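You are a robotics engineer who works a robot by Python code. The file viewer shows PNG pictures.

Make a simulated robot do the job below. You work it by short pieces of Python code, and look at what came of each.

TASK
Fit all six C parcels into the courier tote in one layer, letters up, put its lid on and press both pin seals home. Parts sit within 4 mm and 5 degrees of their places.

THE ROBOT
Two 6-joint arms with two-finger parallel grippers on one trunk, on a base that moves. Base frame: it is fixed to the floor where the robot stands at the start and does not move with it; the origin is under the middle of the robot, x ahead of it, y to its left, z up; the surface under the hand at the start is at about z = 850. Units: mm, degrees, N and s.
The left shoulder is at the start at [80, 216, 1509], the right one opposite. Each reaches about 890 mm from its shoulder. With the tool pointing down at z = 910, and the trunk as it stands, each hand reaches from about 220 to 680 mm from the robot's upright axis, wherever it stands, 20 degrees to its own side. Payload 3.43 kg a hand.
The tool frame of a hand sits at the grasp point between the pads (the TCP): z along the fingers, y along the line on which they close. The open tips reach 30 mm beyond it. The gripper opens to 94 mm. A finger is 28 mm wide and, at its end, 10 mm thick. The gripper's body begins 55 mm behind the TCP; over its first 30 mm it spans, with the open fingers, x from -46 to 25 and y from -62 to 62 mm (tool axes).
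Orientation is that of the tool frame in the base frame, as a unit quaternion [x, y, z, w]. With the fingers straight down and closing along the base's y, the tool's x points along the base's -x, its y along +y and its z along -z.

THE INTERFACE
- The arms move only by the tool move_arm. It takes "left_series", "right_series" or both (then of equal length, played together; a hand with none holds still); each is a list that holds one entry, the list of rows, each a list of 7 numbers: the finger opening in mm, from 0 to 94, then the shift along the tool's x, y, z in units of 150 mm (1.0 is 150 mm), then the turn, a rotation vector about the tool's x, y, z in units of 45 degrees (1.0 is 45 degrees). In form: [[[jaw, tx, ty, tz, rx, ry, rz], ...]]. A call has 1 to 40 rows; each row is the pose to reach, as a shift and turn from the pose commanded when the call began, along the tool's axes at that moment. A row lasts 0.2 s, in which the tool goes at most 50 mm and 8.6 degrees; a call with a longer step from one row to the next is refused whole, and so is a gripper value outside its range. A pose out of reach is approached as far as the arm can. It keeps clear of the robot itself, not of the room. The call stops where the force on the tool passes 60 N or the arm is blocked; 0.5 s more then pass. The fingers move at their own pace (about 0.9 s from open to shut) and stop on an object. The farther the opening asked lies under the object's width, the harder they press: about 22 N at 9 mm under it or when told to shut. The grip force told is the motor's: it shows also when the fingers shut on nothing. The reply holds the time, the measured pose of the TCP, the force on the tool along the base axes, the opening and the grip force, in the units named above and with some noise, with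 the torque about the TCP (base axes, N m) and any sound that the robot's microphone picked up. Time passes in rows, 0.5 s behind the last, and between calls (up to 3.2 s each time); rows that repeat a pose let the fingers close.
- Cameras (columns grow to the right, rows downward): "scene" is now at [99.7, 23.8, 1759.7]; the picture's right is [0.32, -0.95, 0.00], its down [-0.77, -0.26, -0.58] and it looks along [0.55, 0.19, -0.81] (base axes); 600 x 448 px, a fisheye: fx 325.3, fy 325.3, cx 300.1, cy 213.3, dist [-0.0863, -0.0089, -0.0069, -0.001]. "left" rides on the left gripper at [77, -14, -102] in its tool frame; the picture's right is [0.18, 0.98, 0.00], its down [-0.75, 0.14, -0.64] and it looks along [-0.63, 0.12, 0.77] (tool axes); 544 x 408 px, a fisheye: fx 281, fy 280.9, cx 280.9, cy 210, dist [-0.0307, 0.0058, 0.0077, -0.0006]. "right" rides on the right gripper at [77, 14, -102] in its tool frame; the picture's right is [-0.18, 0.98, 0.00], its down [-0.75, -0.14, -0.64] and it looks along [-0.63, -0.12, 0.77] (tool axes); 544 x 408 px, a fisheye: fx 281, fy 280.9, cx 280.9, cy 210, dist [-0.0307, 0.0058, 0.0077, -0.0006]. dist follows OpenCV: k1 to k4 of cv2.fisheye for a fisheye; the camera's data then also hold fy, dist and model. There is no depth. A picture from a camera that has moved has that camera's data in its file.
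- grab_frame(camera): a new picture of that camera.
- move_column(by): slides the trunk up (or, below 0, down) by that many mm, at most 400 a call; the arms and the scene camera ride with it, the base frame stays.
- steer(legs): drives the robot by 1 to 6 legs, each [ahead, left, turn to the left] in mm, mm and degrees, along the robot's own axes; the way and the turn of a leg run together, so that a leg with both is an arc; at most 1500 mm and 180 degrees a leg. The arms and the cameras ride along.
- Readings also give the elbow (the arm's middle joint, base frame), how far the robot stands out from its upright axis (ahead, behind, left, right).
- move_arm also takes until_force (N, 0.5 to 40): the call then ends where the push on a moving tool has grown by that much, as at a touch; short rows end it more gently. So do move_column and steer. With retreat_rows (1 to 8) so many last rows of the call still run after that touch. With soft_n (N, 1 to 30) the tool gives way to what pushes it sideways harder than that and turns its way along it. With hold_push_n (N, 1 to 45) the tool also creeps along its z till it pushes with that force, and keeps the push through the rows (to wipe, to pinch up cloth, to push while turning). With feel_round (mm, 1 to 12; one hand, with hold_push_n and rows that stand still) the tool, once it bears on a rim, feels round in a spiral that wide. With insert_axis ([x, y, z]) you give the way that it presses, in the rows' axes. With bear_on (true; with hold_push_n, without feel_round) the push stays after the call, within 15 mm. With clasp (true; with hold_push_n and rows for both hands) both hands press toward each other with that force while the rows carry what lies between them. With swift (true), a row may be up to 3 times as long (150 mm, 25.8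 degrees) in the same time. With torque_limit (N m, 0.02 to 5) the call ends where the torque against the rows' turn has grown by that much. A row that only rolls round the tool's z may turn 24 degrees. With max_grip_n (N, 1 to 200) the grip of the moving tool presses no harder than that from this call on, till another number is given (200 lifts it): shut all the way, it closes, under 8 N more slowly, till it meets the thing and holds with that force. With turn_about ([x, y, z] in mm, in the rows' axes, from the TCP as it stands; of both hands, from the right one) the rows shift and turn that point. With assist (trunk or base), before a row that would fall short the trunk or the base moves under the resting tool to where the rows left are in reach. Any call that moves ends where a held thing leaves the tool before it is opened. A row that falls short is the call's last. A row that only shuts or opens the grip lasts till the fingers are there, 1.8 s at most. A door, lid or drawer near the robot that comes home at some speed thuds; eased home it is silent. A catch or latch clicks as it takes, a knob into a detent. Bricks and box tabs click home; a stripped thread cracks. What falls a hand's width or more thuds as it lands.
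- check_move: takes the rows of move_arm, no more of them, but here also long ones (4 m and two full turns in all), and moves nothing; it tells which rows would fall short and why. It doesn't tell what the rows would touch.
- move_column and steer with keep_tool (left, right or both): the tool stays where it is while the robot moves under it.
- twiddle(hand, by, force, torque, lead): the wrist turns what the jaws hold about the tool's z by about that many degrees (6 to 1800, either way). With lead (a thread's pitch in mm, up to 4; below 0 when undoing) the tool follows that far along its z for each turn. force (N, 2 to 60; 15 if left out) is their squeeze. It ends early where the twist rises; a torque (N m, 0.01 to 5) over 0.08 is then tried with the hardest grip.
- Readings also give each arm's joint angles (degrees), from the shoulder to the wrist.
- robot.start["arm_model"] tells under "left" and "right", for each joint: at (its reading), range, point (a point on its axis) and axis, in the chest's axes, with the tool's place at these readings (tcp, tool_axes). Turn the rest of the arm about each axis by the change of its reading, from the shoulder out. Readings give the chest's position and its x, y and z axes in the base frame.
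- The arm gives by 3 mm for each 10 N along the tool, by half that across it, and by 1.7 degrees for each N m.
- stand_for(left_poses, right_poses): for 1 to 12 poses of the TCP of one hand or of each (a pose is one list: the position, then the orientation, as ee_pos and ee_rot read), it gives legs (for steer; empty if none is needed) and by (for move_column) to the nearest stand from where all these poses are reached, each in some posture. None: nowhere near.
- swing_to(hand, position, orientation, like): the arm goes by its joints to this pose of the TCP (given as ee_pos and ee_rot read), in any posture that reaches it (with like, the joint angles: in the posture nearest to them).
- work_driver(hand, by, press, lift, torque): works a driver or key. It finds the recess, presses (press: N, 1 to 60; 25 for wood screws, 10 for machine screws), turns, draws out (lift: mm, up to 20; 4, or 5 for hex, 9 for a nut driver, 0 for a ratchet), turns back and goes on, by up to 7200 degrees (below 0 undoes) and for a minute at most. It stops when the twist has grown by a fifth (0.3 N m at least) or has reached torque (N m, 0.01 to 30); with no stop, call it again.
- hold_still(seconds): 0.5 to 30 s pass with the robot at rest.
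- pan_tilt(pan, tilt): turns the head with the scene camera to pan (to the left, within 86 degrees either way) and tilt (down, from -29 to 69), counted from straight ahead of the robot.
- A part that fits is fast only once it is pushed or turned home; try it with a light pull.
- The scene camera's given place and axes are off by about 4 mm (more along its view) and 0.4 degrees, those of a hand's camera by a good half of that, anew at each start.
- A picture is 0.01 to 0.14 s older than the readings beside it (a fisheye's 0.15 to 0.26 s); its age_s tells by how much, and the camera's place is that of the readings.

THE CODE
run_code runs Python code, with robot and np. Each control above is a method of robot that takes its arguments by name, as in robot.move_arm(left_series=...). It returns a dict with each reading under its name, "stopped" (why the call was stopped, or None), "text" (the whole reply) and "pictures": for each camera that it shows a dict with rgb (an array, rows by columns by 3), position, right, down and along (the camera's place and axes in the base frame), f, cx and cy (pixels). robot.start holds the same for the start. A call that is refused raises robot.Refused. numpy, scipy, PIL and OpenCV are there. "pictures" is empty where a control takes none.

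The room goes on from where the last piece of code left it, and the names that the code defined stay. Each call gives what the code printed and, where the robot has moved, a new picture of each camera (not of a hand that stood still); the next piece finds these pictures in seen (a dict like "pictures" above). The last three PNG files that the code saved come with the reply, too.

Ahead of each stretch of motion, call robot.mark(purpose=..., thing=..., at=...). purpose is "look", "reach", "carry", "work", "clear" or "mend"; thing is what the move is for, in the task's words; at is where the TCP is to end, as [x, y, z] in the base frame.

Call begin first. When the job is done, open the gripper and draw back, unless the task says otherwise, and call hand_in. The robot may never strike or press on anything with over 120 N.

Request:
begin()

```text
The code runs in /workdir/runs/start0.
t: 0.0
left_ee_pos: [345.5, 434.4, 999.0]
left_ee_rot: [0.0, 1.0, 0.0, 0.001]
left_wrist_force: [-0.4, -0.3, -0.3]
left_torque: [0.0, 0.0, -0.01]
left_finger_gap: 94.1
left_finger_force: 0.2
left_joint angles: [39.5, -1.1, 0.0, 108.5, 0.0, -107.3, -39.5]
left_elbow: [102.8, 235.9, 1145.7]
right_ee_pos: [582.3, 86.0, 1167.9]
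right_ee_rot: [0.0, 1.0, 0.0, 0.0]
right_wrist_force: [0.1, 0.0, 0.4]
right_torque: [-0.04, 0.02, 0.0]
right_finger_gap: 93.8
right_finger_force: 0.0
right_joint angles: [-31.0, 44.5, 0.0, 69.9, 0.0, -114.3, 31.0]
right_elbow: [320.9, -69.4, 1272.8]
trunk travel left (down, up): [-840.0, 0.0]
robot x, y, heading: [-0.2, -1.6, -0.1]
stands out: [635.0, 332.0, 497.0, 311.0]
chest position: [0.3, 0.6, 1508.6]
chest axes: [[1.0, 0.0, -0.0002], [0.0, 1.0, -0.0001], [0.0002, 0.0001, 1.0]]
head pan, tilt: [18.8, 54.5]
at 0 s; pictures: scene, right, left
```

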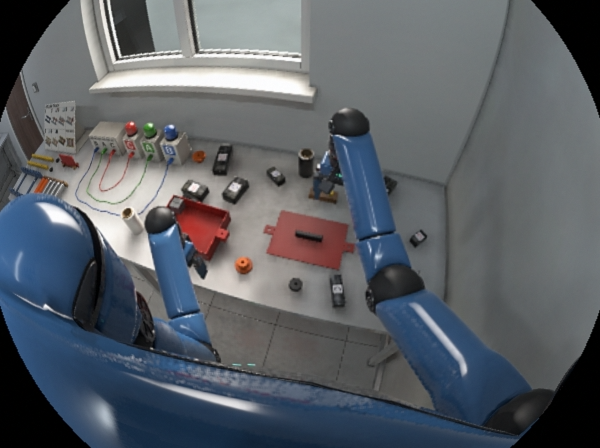

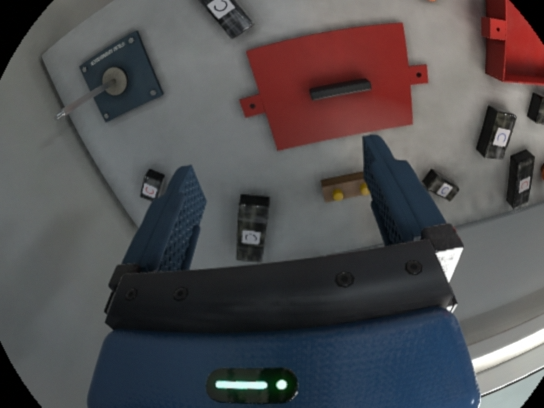

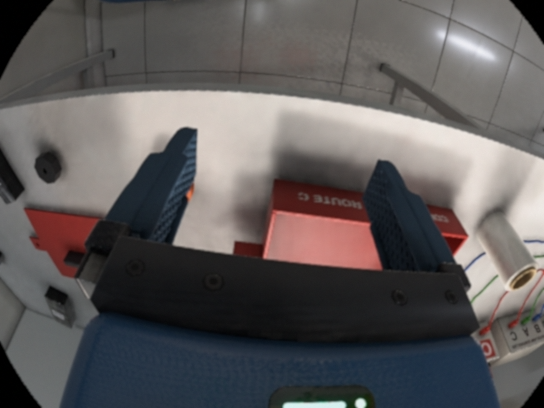

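```python
import numpy as np, cv2
from PIL import Image
print(robot.start.keys())
for k,p in robot.start['pictures'].items():
    print(k,{a:(b if a!='rgb' else b.shape) for a,b in p.items()})
    Image.fromarray(p['rgb']).resize((p['rgb'].shape[1]*3,p['rgb'].shape[0]*3),Image.LANCZOS).save(f'{k}_big.png')
print(robot.start['arm_model'])
print([a for a in dir(robot) if not a.startswith('_')])
```

```text
dict_keys(['stopped', 'text', 't', 'left_ee_pos', 'left_ee_rot', 'left_wrist_force', 'left_torque', 'left_finger_gap', 'left_finger_force', 'left_joint angles', 'left_elbow', 'right_ee_pos', 'right_ee_rot', 'right_wrist_force', 'right_torque', 'right_finger_gap', 'right_finger_force', 'right_joint angles', 'right_elbow', 'trunk travel left (down, up)', 'robot x, y, heading', 'stands out', 'chest position', 'chest axes', 'head pan, tilt', 'pictures', 'arm_model'])
scene {'position': array([  99.7,   23.8, 1759.7]), 'right': array([ 0.3226, -0.9465,  0.    ]), 'down': array([-0.7711, -0.2628, -0.58  ]), 'along': array([ 0.549 ,  0.1871, -0.8146]), 'f': 325.3, 'cx': 300.1, 'cy': 213.3, 'fy': 325.3, 'dist': array([-0.0863, -0.0089, -0.0069, -0.001 ]), 'model': 'fisheye', 'age_s': 0.252, 'rgb': (448, 600, 3)}
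right {'position': array([ 506.1,   99.5, 1269.9]), 'right': array([ 1.840e-01,  9.829e-01, -6.000e-04]), 'down': array([ 0.7538, -0.1407,  0.6419]), 'along': array([ 0.6308, -0.1186, -0.7668]), 'f': 281.0, 'cx': 280.9, 'cy': 210.0, 'fy': 280.9, 'dist': array([-0.0307,  0.0058,  0.0077, -0.0006]), 'model': 'fisheye', 'age_s': 0.216, 'rgb': (408, 544, 3)}
left {'position': array([ 270.7,  422. , 1101.2]), 'right': array([-1.858e-01,  9.826e-01,  4.000e-04]), 'down': array([0.7536, 0.1423, 0.6417]), 'along': array([ 0.6305,  0.1195, -0.7669]), 'f': 281.0, 'cx': 280.9, 'cy': 210.0, 'fy': 280.9, 'dist': array([-0.0307,  0.0058,  0.0077, -0.0006]), 'model': 'fisheye', 'age_s': 0.186, 'rgb': (408, 544, 3)}
{'left': {'at': [39.51, -1.09, 0.0, 108.45, 0.02, -107.34, -39.46], 'range': [[-107.0, 107.0], [-66.0, 124.0], [0.0, 0.0], [2.0, 147.0], [-164.0, 164.0], [-115.0, 115.0], [-172.0, 172.0]], 'point': [[79.7, 215.5, 102.1], [79.7, 215.5, 0.2], [78.1, 214.2, -108.5], [103.0, 234.7, -362.8], [186.3, 303.4, -367.8], [345.3, 434.5, -303.3], [345.4, 434.5, -373.3]], 'axis': [[-0.0002, -0.0001, 1.0], [0.6362, -0.7715, 0.0001], [0.0, 0.0, 0.0], [0.6362, -0.7715, 0.0001], [-0.7363, -0.6072, -0.2986], [0.6362, -0.7716, 0.0004], [-0.0006, -0.0001, 1.0]], 'slides': [False, False, False, False, False, False, False], 'tcp': [345.4, 434.5, -508.3], 'tool_axes': [[-1.0, -0.0008, -0.0006], [-0.0008, 1.0, 0.0001], [0.0006, 0.0001, -1.0]]}, 'right': {'at': [-30.97, 44.48, 0.0, 69.87, 0.0, -114.35, 30.96], 'range': [[-107.0, 107.0], [-66.0, 124.0], [0.0, 0.0], [2.0, 147.0], [-164.0, 164.0], [-115.0, 115.0], [-172.0, 172.0]], 'point': [[79.7, -215.8, 102.1], [79.7, -215.8, 0.2], [145.0, -176.6, -77.4], [320.1, -71.5, -232.4], [412.6, -16.0, -224.2], [581.2, 85.2, -135.1], [581.3, 85.2, -205.1]], 'axis':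 [[0.0002, 0.0001, -1.0], [0.5146, -0.8574, 0.0], [0.0, 0.0, 0.0], [0.5146, -0.8574, 0.0], [0.7811, 0.4688, 0.4125], [0.5146, -0.8574, 0.0], [0.0003, 0.0001, -1.0]], 'slides': [False, False, False, False, False, False, False], 'tcp': [581.3, 85.2, -340.1], 'tool_axes': [[-1.0, -0.0001, -0.0003], [-0.0001, 1.0, 0.0001], [0.0003, 0.0001, -1.0]]}}
['Refused', 'start']
at 0 s; pictures: scene_big.png, right_big.png, left_big.png
```

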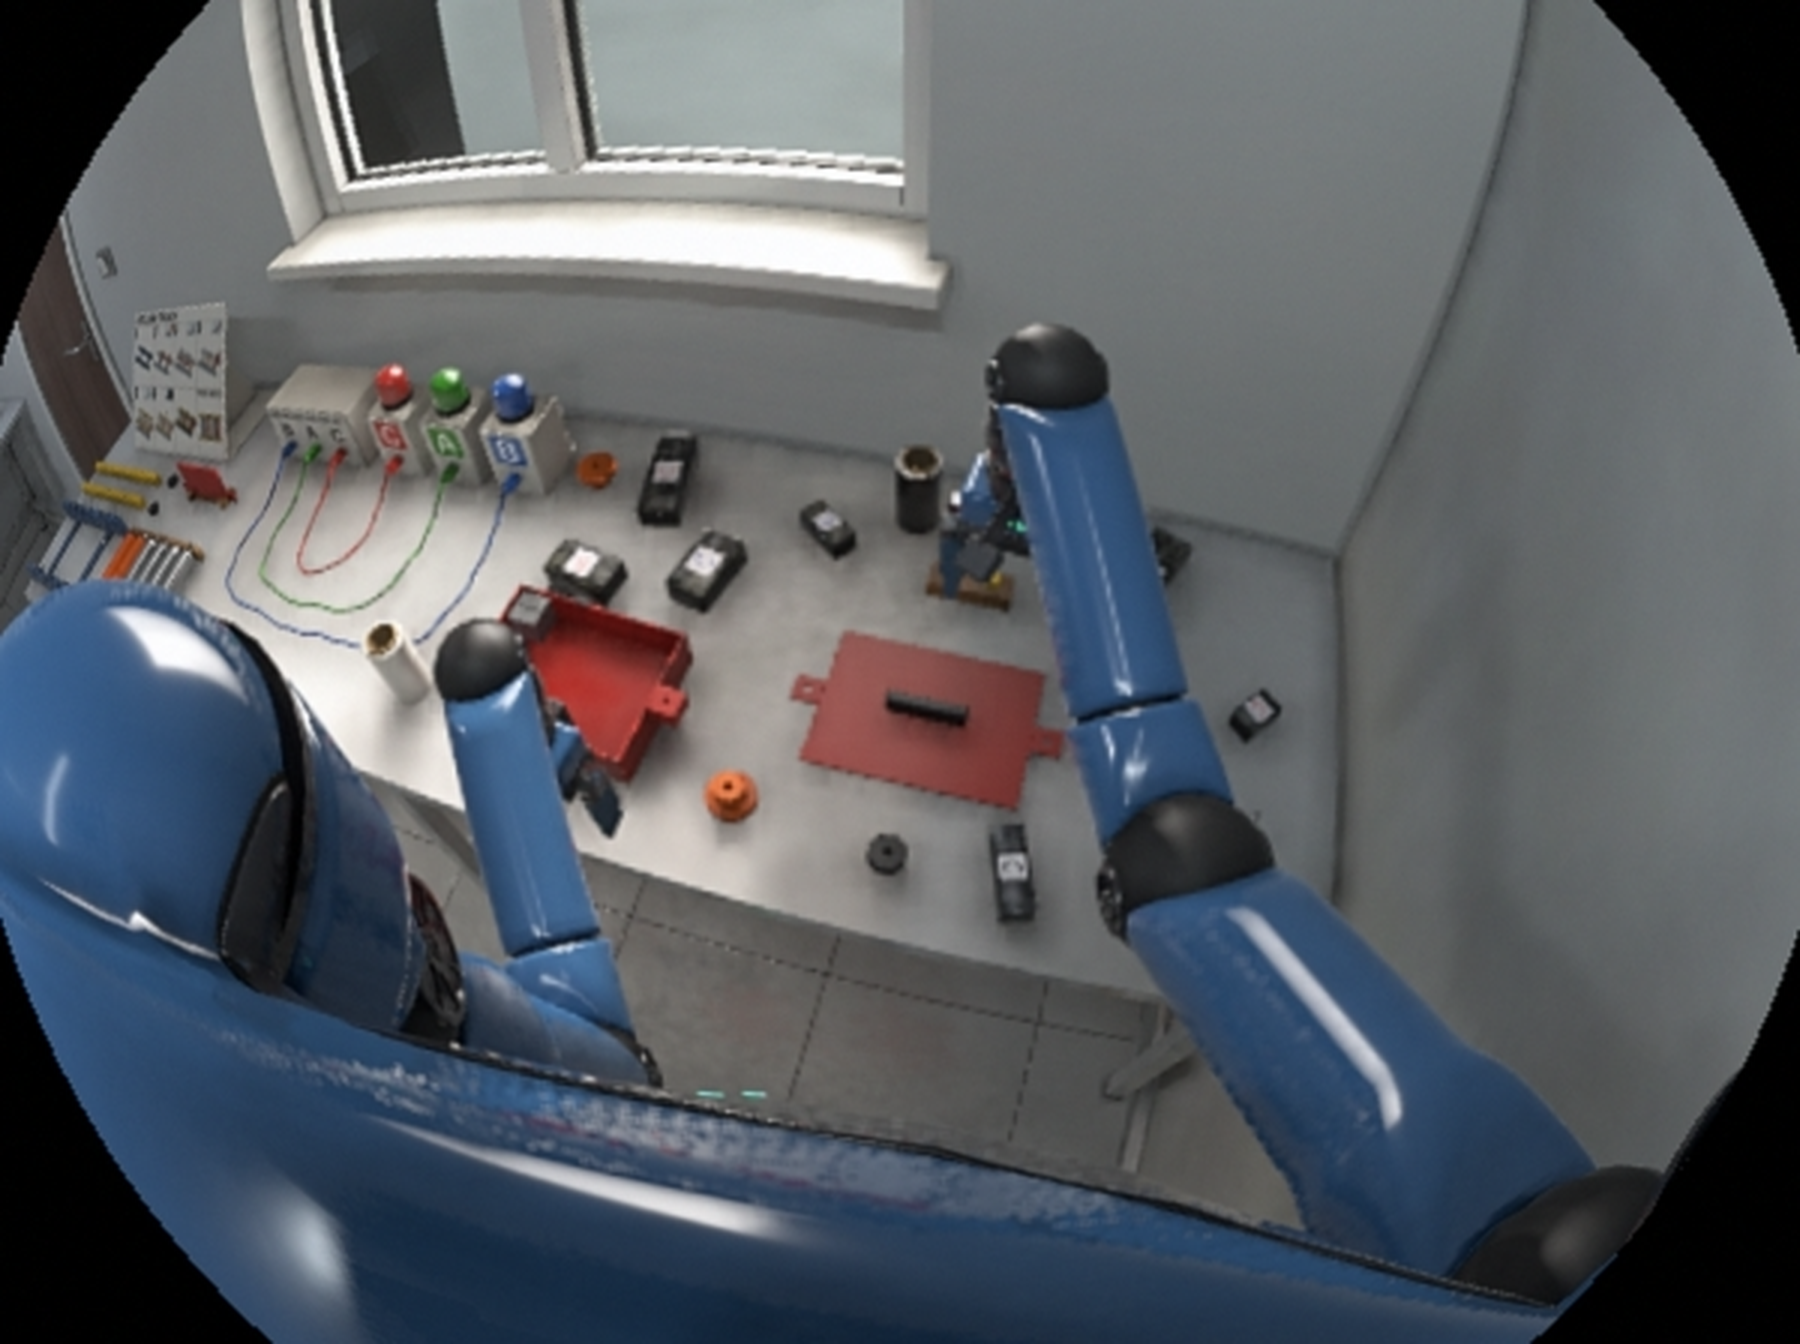

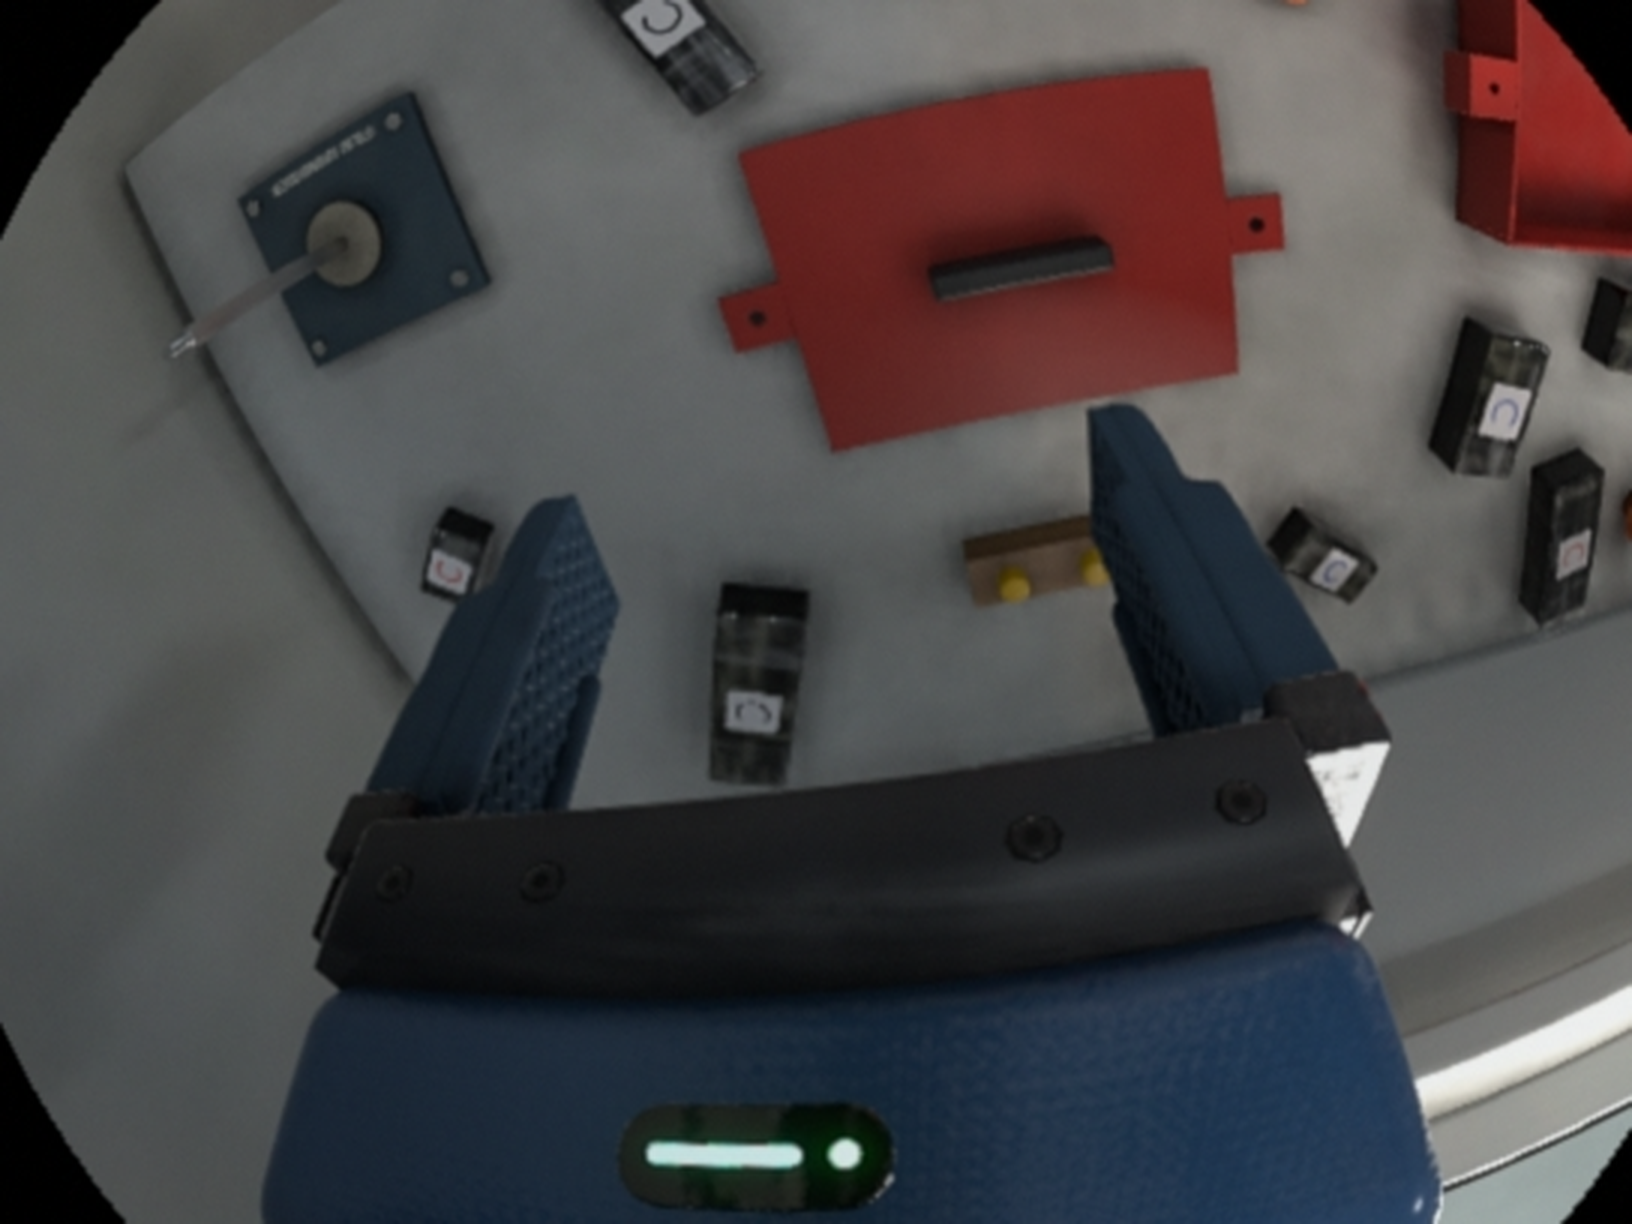

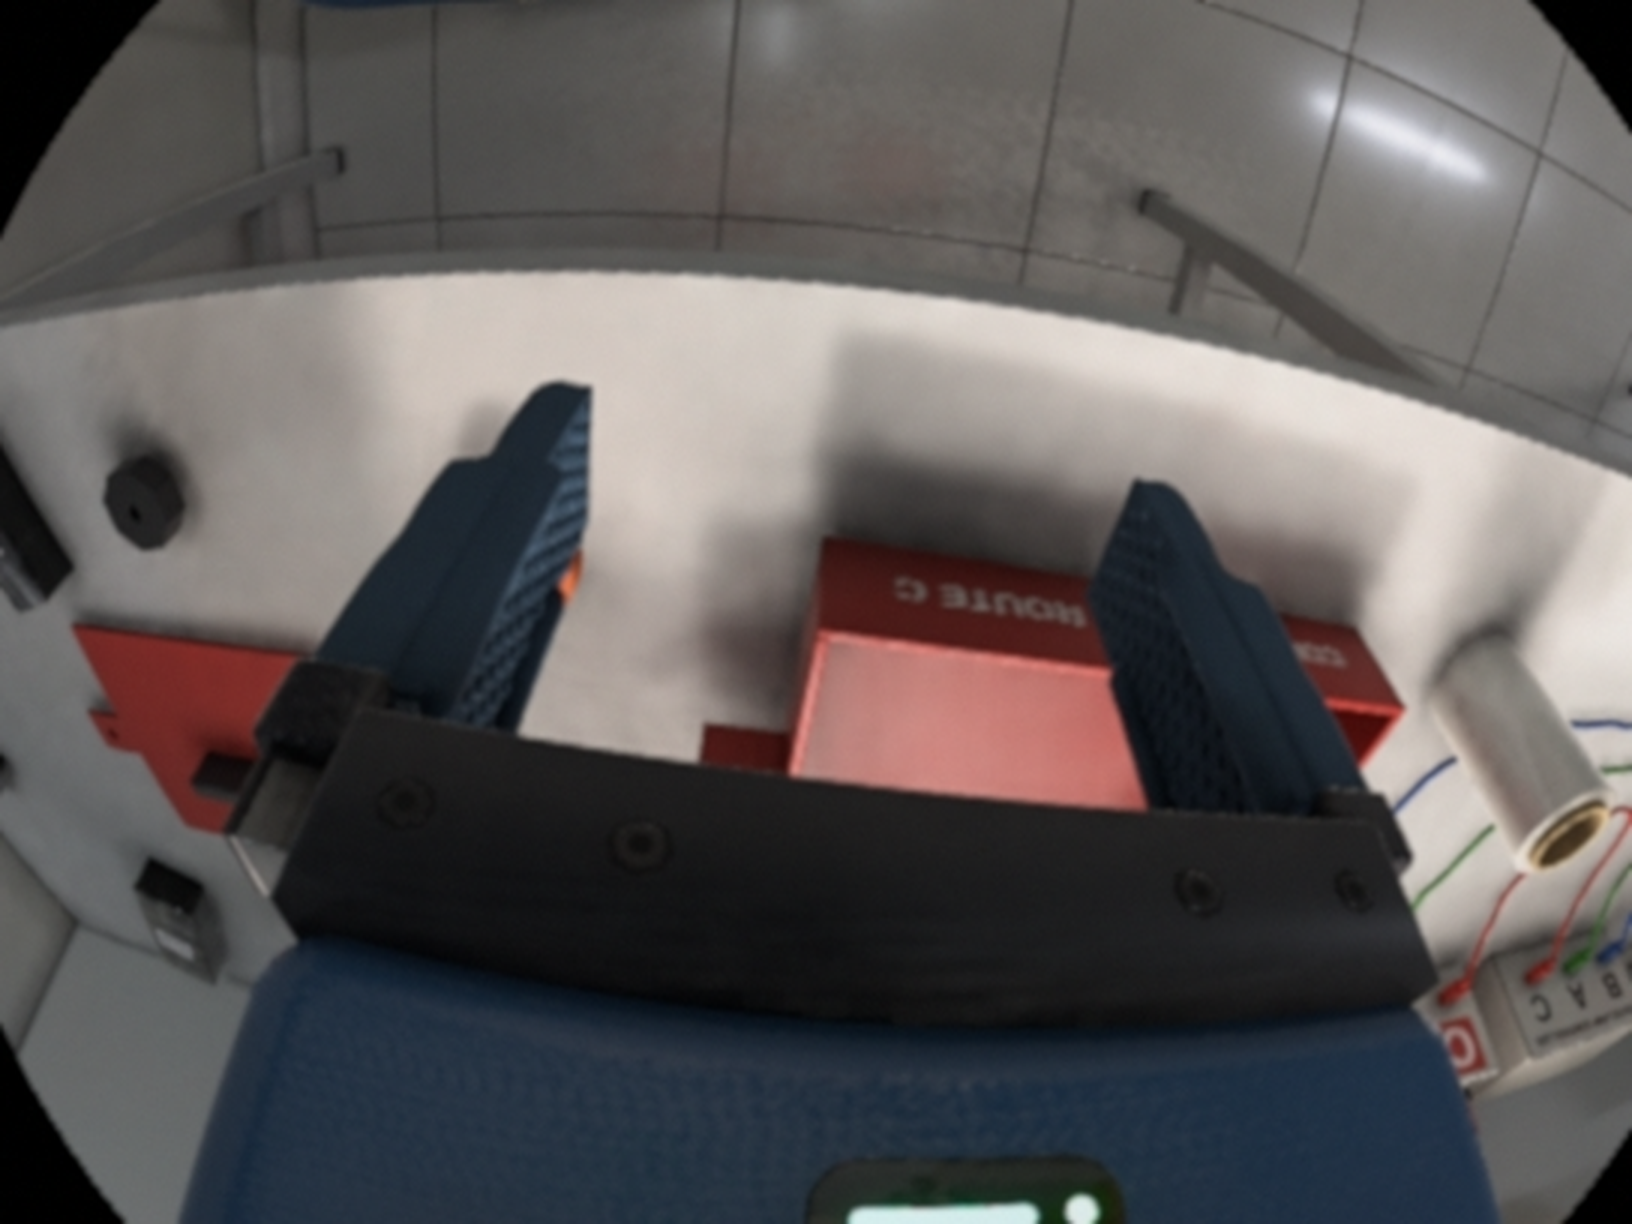

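```python
import numpy as np, cv2, time
from PIL import Image, ImageDraw
from scipy.spatial.transform import Rotation as Rot
def camR(p): 
    R=np.array([p['right'],p['down'],p['along']],float)
    u,s,vt=np.linalg.svd(R); return u@vt
def proj(p,P):
    P=np.asarray(P,float); X=(P-p['position'])@camR(p).T
    r=np.hypot(X[...,0],X[...,1]); th=np.arctan2(r,X[...,2]); k=p['dist']
    td=th*(1+k[0]*th**2+k[1]*th**4+k[2]*th**6+k[3]*th**8)
    s=td/np.maximum(r,1e-9)
    return np.stack([p['f']*X[...,0]*s+p['cx'],p['fy']*X[...,1]*s+p['cy']],-1)
def ray(p,uv):
    uv=np.asarray(uv,float); a=(uv[...,0]-p['cx'])/p['f']; b=(uv[...,1]-p['cy'])/p['fy']
    td=np.hypot(a,b); th=td.copy(); k=p['dist']
    for _ in range(15):
        f=th*(1+k[0]*th**2+k[1]*th**4+k[2]*th**6+k[3]*th**8)-td
        df=1+3*k[0]*th**2+5*k[1]*th**4+7*k[2]*th**6+9*k[3]*th**8
        th=th-f/df
    s=np.sin(th)/np.maximum(td,1e-9)
    return np.stack([a*s,b*s,np.cos(th)],-1)@camR(p)
def hit(p,uv,z):
    d=ray(p,uv); t=(z-p['position'][2])/d[...,2]
    return p['position']+d*t[...,None]
def tri(obs):
    A=np.zeros((3,3));b=np.zeros(3)
    for p,uv in obs:
        d=ray(p,uv);M=np.eye(3)-np.outer(d,d);A+=M;b+=M@p['position']
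    X=np.linalg.solve(A,b)
    return X,[np.round(proj(p,X)-uv,2) for p,uv in obs]
def ortho(p,z,xr,yr,s=2.0,grid=50,gain=1.0,gamma=1.0):
    # up = +x, left = +y ; s px per mm
    H=int((xr[1]-xr[0])*s);W=int((yr[1]-yr[0])*s)
    xs=xr[1]-(np.arange(H)+.5)/s; ys=yr[1]-(np.arange(W)+.5)/s
    P=np.stack([np.repeat(xs[:,None],W,1),np.repeat(ys[None],H,0),np.full((H,W),z)],-1)
    uv=proj(p,P).astype(np.float32)
    im=cv2.remap(p['rgb'].astype(np.float32),uv[...,0],uv[...,1],cv2.INTER_CUBIC)
    im=(255*np.clip(im*gain/255,0,1)**gamma).astype(np.uint8)
    im=np.ascontiguousarray(im)
    if grid:
        ov=im.copy()
        for x in range(int(np.ceil(xr[0]/grid))*grid,int(xr[1])+1,grid):
            r=int(round((xr[1]-x)*s-.5)); cv2.line(ov,(0,r),(W,r),(0,255,255),1); cv2.putText(im,str(x),(2,r-2),0,0.45,(255,255,0),1);cv2.putText(ov,str(x),(2,r-2),0,0.45,(255,255,0),1)
        for y in range(int(np.ceil(yr[0]/grid))*grid,int(yr[1])+1,grid):
            c=int(round((yr[1]-y)*s-.5)); cv2.line(ov,(c,0),(c,H),(0,255,255),1); cv2.putText(im,str(y),(c+2,12),0,0.45,(255,255,0),1);cv2.putText(ov,str(y),(c+2,12),0,0.45,(255,255,0),1)
        im=cv2.addWeighted(im,.75,ov,.25,0)
    return im
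def save(im,n): Image.fromarray(np.clip(im,0,255).astype(np.uint8)).save(n)
def grab(cam,n=6):
    ps=[robot.grab_frame(camera=cam)['pictures'][cam] for _ in range(n)]
    p=dict(ps[-1]); p['rgb']=np.mean([q['rgb'].astype(np.float32) for q in ps],0)
    for k in ['position','right','down','along']:
        p[k]=np.mean([q[k] for q in ps],0)
    return p
def crop(p,u0,v0,u1,v1,s=8,gain=1,gamma=1,tick=10):
    im=cv2.resize(p['rgb'][v0:v1,u0:u1].astype(np.float32),None,fx=s,fy=s,interpolation=cv2.INTER_CUBIC)
    im=np.ascontiguousarray((255*np.clip(im*gain/255,0,1)**gamma).astype(np.uint8))
    if tick:
        for u in range(-(-u0//tick)*tick,u1,tick):
            c=int((u-u0+.5)*s); cv2.line(im,(c,0),(c,6),(255,255,0),1); cv2.putText(im,str(u),(c-12,18),0,0.4,(255,255,0),1)
        for v in range(-(-v0//tick)*tick,v1,tick):
            c=int((v-v0+.5)*s); cv2.line(im,(0,c),(6,c),(255,255,0),1); cv2.putText(im,str(v),(8,c+4),0,0.4,(255,255,0),1)
    return im
r=robot.grab_frame(camera='scene'); print(r['text'])
S0=grab('scene',10);R0=grab('right',10);L0=grab('left',10)
print(S0['position'],R0['position'],L0['position'])
save(ortho(S0,850,(200,950),(-400,900),1.3),'a.png')
save(ortho(R0,850,(200,950),(-400,900),1.3,gain=1.4),'b.png')
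save(crop(S0,160,130,300,280,10,gamma=.7),'c.png')
```

```text
taken
[  99.7   23.8 1759.7] [ 506.1   99.5 1269.9] [ 270.7  422.  1101.2]
at 0 s; pictures: a.png, b.png, c.png
```

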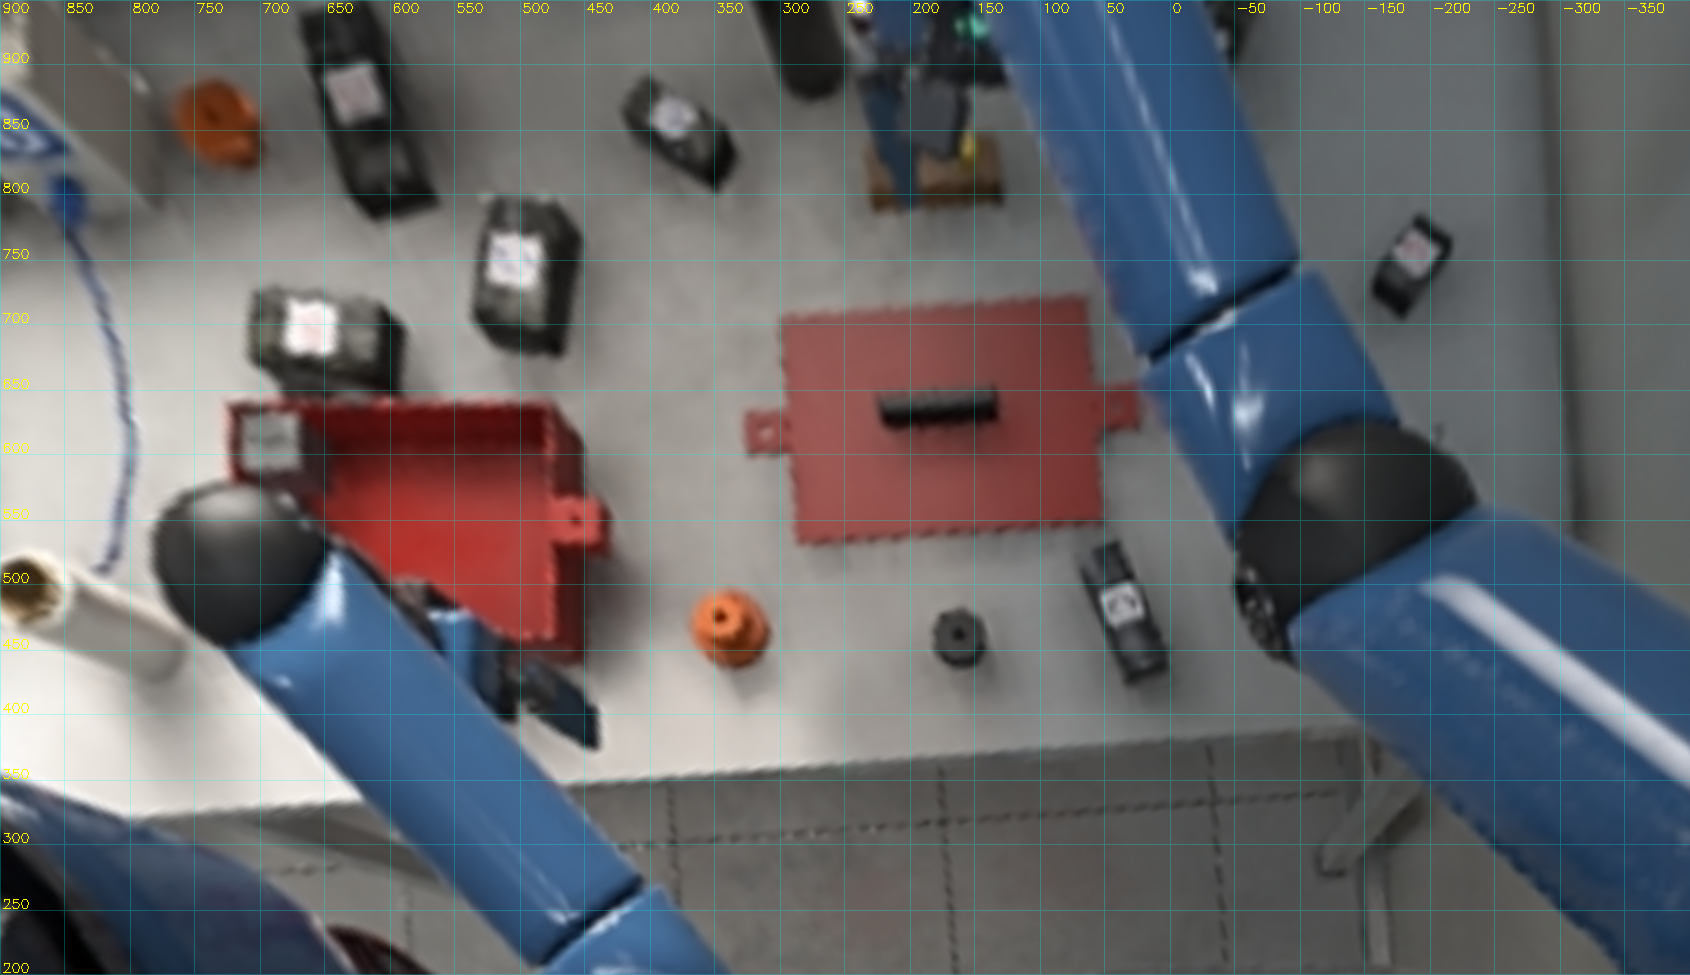

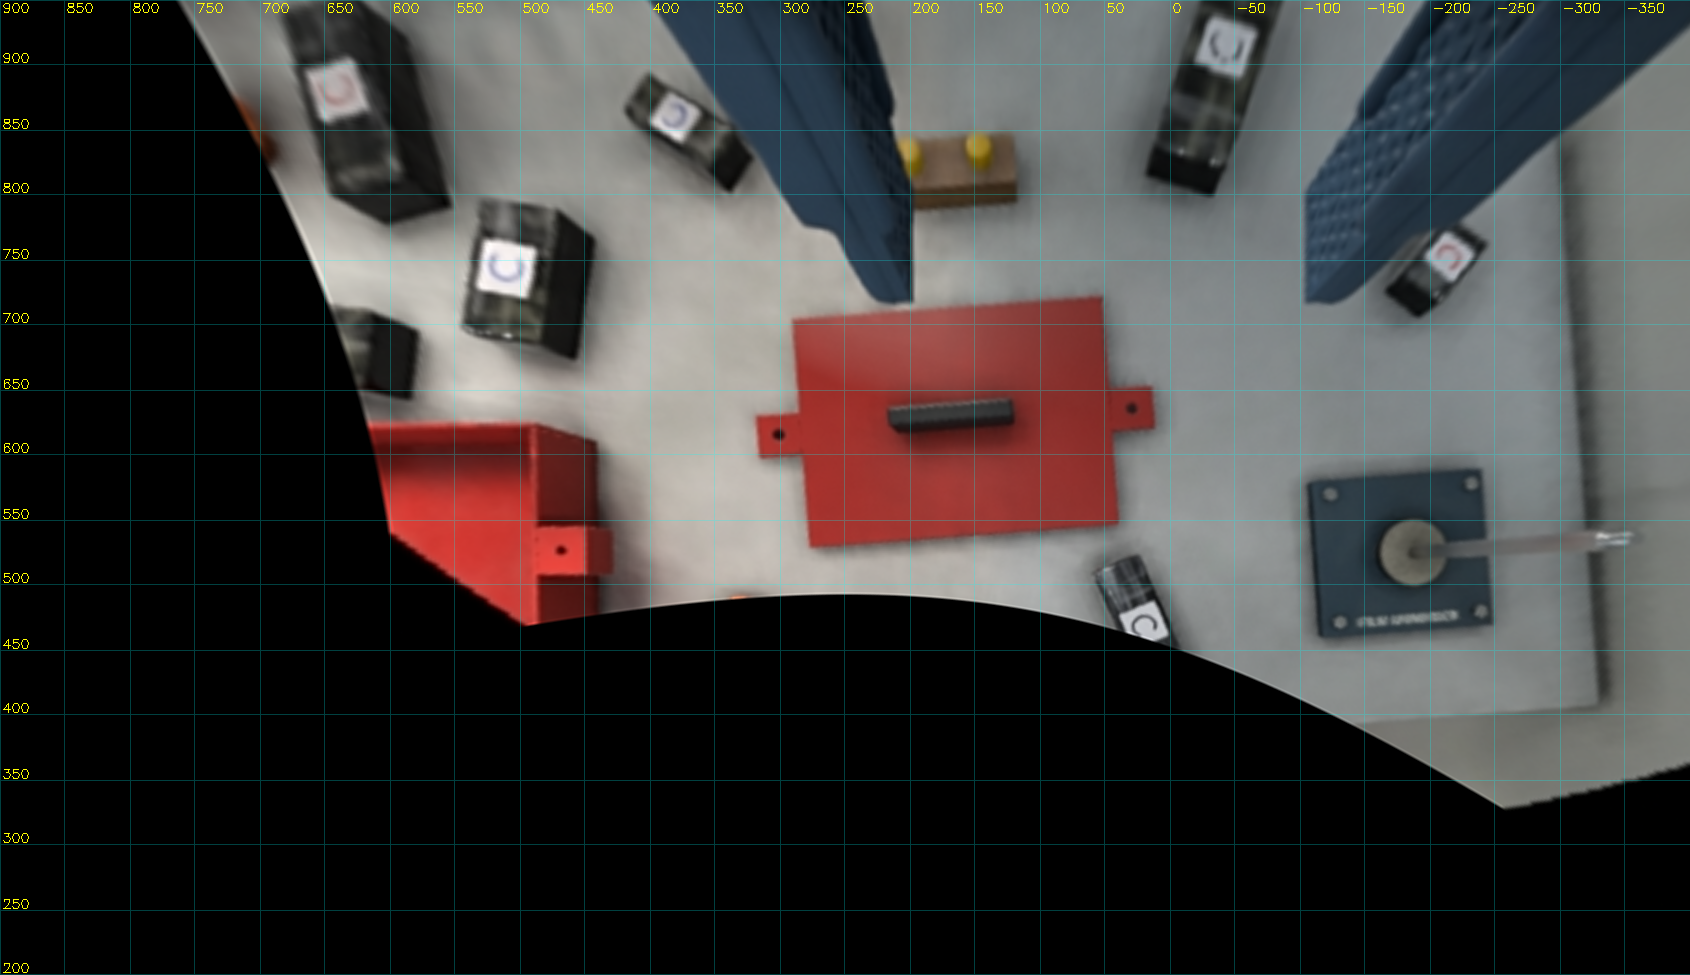

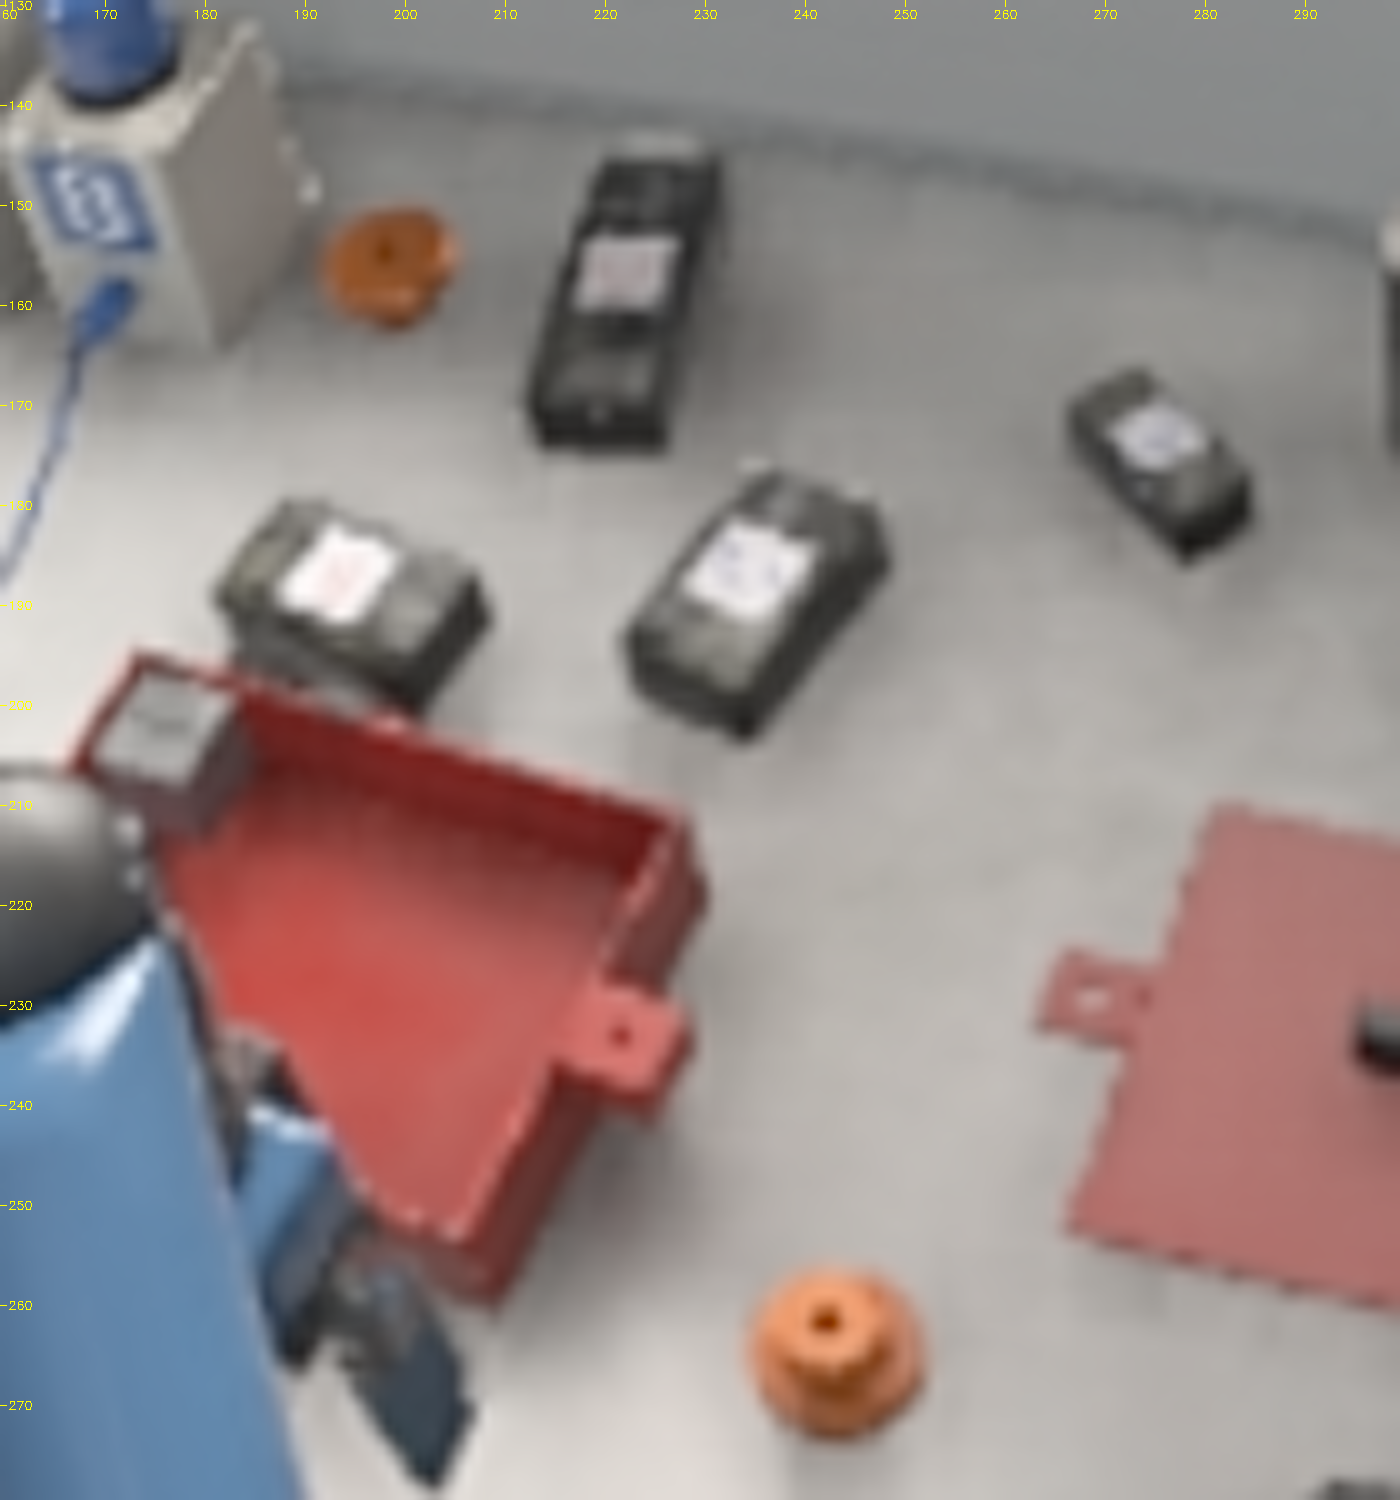

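```python
def tile(ims,n=3):
    h=max(i.shape[0] for i in ims);w=max(i.shape[1] for i in ims)
    rows=-(-len(ims)//n);o=np.zeros((h*rows,w*n,3),np.uint8)
    for k,i in enumerate(ims): o[k//n*h:k//n*h+i.shape[0],k%n*w:k%n*w+i.shape[1]]=i
    return o
ims=[]
for (u,v) in [(225,35),(150,185),(252,226),(441,185),(497,132),(518,178)]:
    u0=min(max(u-36,0),544-72);v0=max(v-36,0)
    ims.append(crop(R0,u0,v0,u0+72,v0+72,8,gain=1.3,gamma=.7))
save(tile(ims),'a.png')
save(crop(S0,290,130,440,320,8,gamma=.7),'b.png')
save(ortho(L0,850,(200,950),(-400,900),1.3,gain=1.0),'c.png')
```

```text
at 0 s; pictures: a.png, b.png, c.png
```

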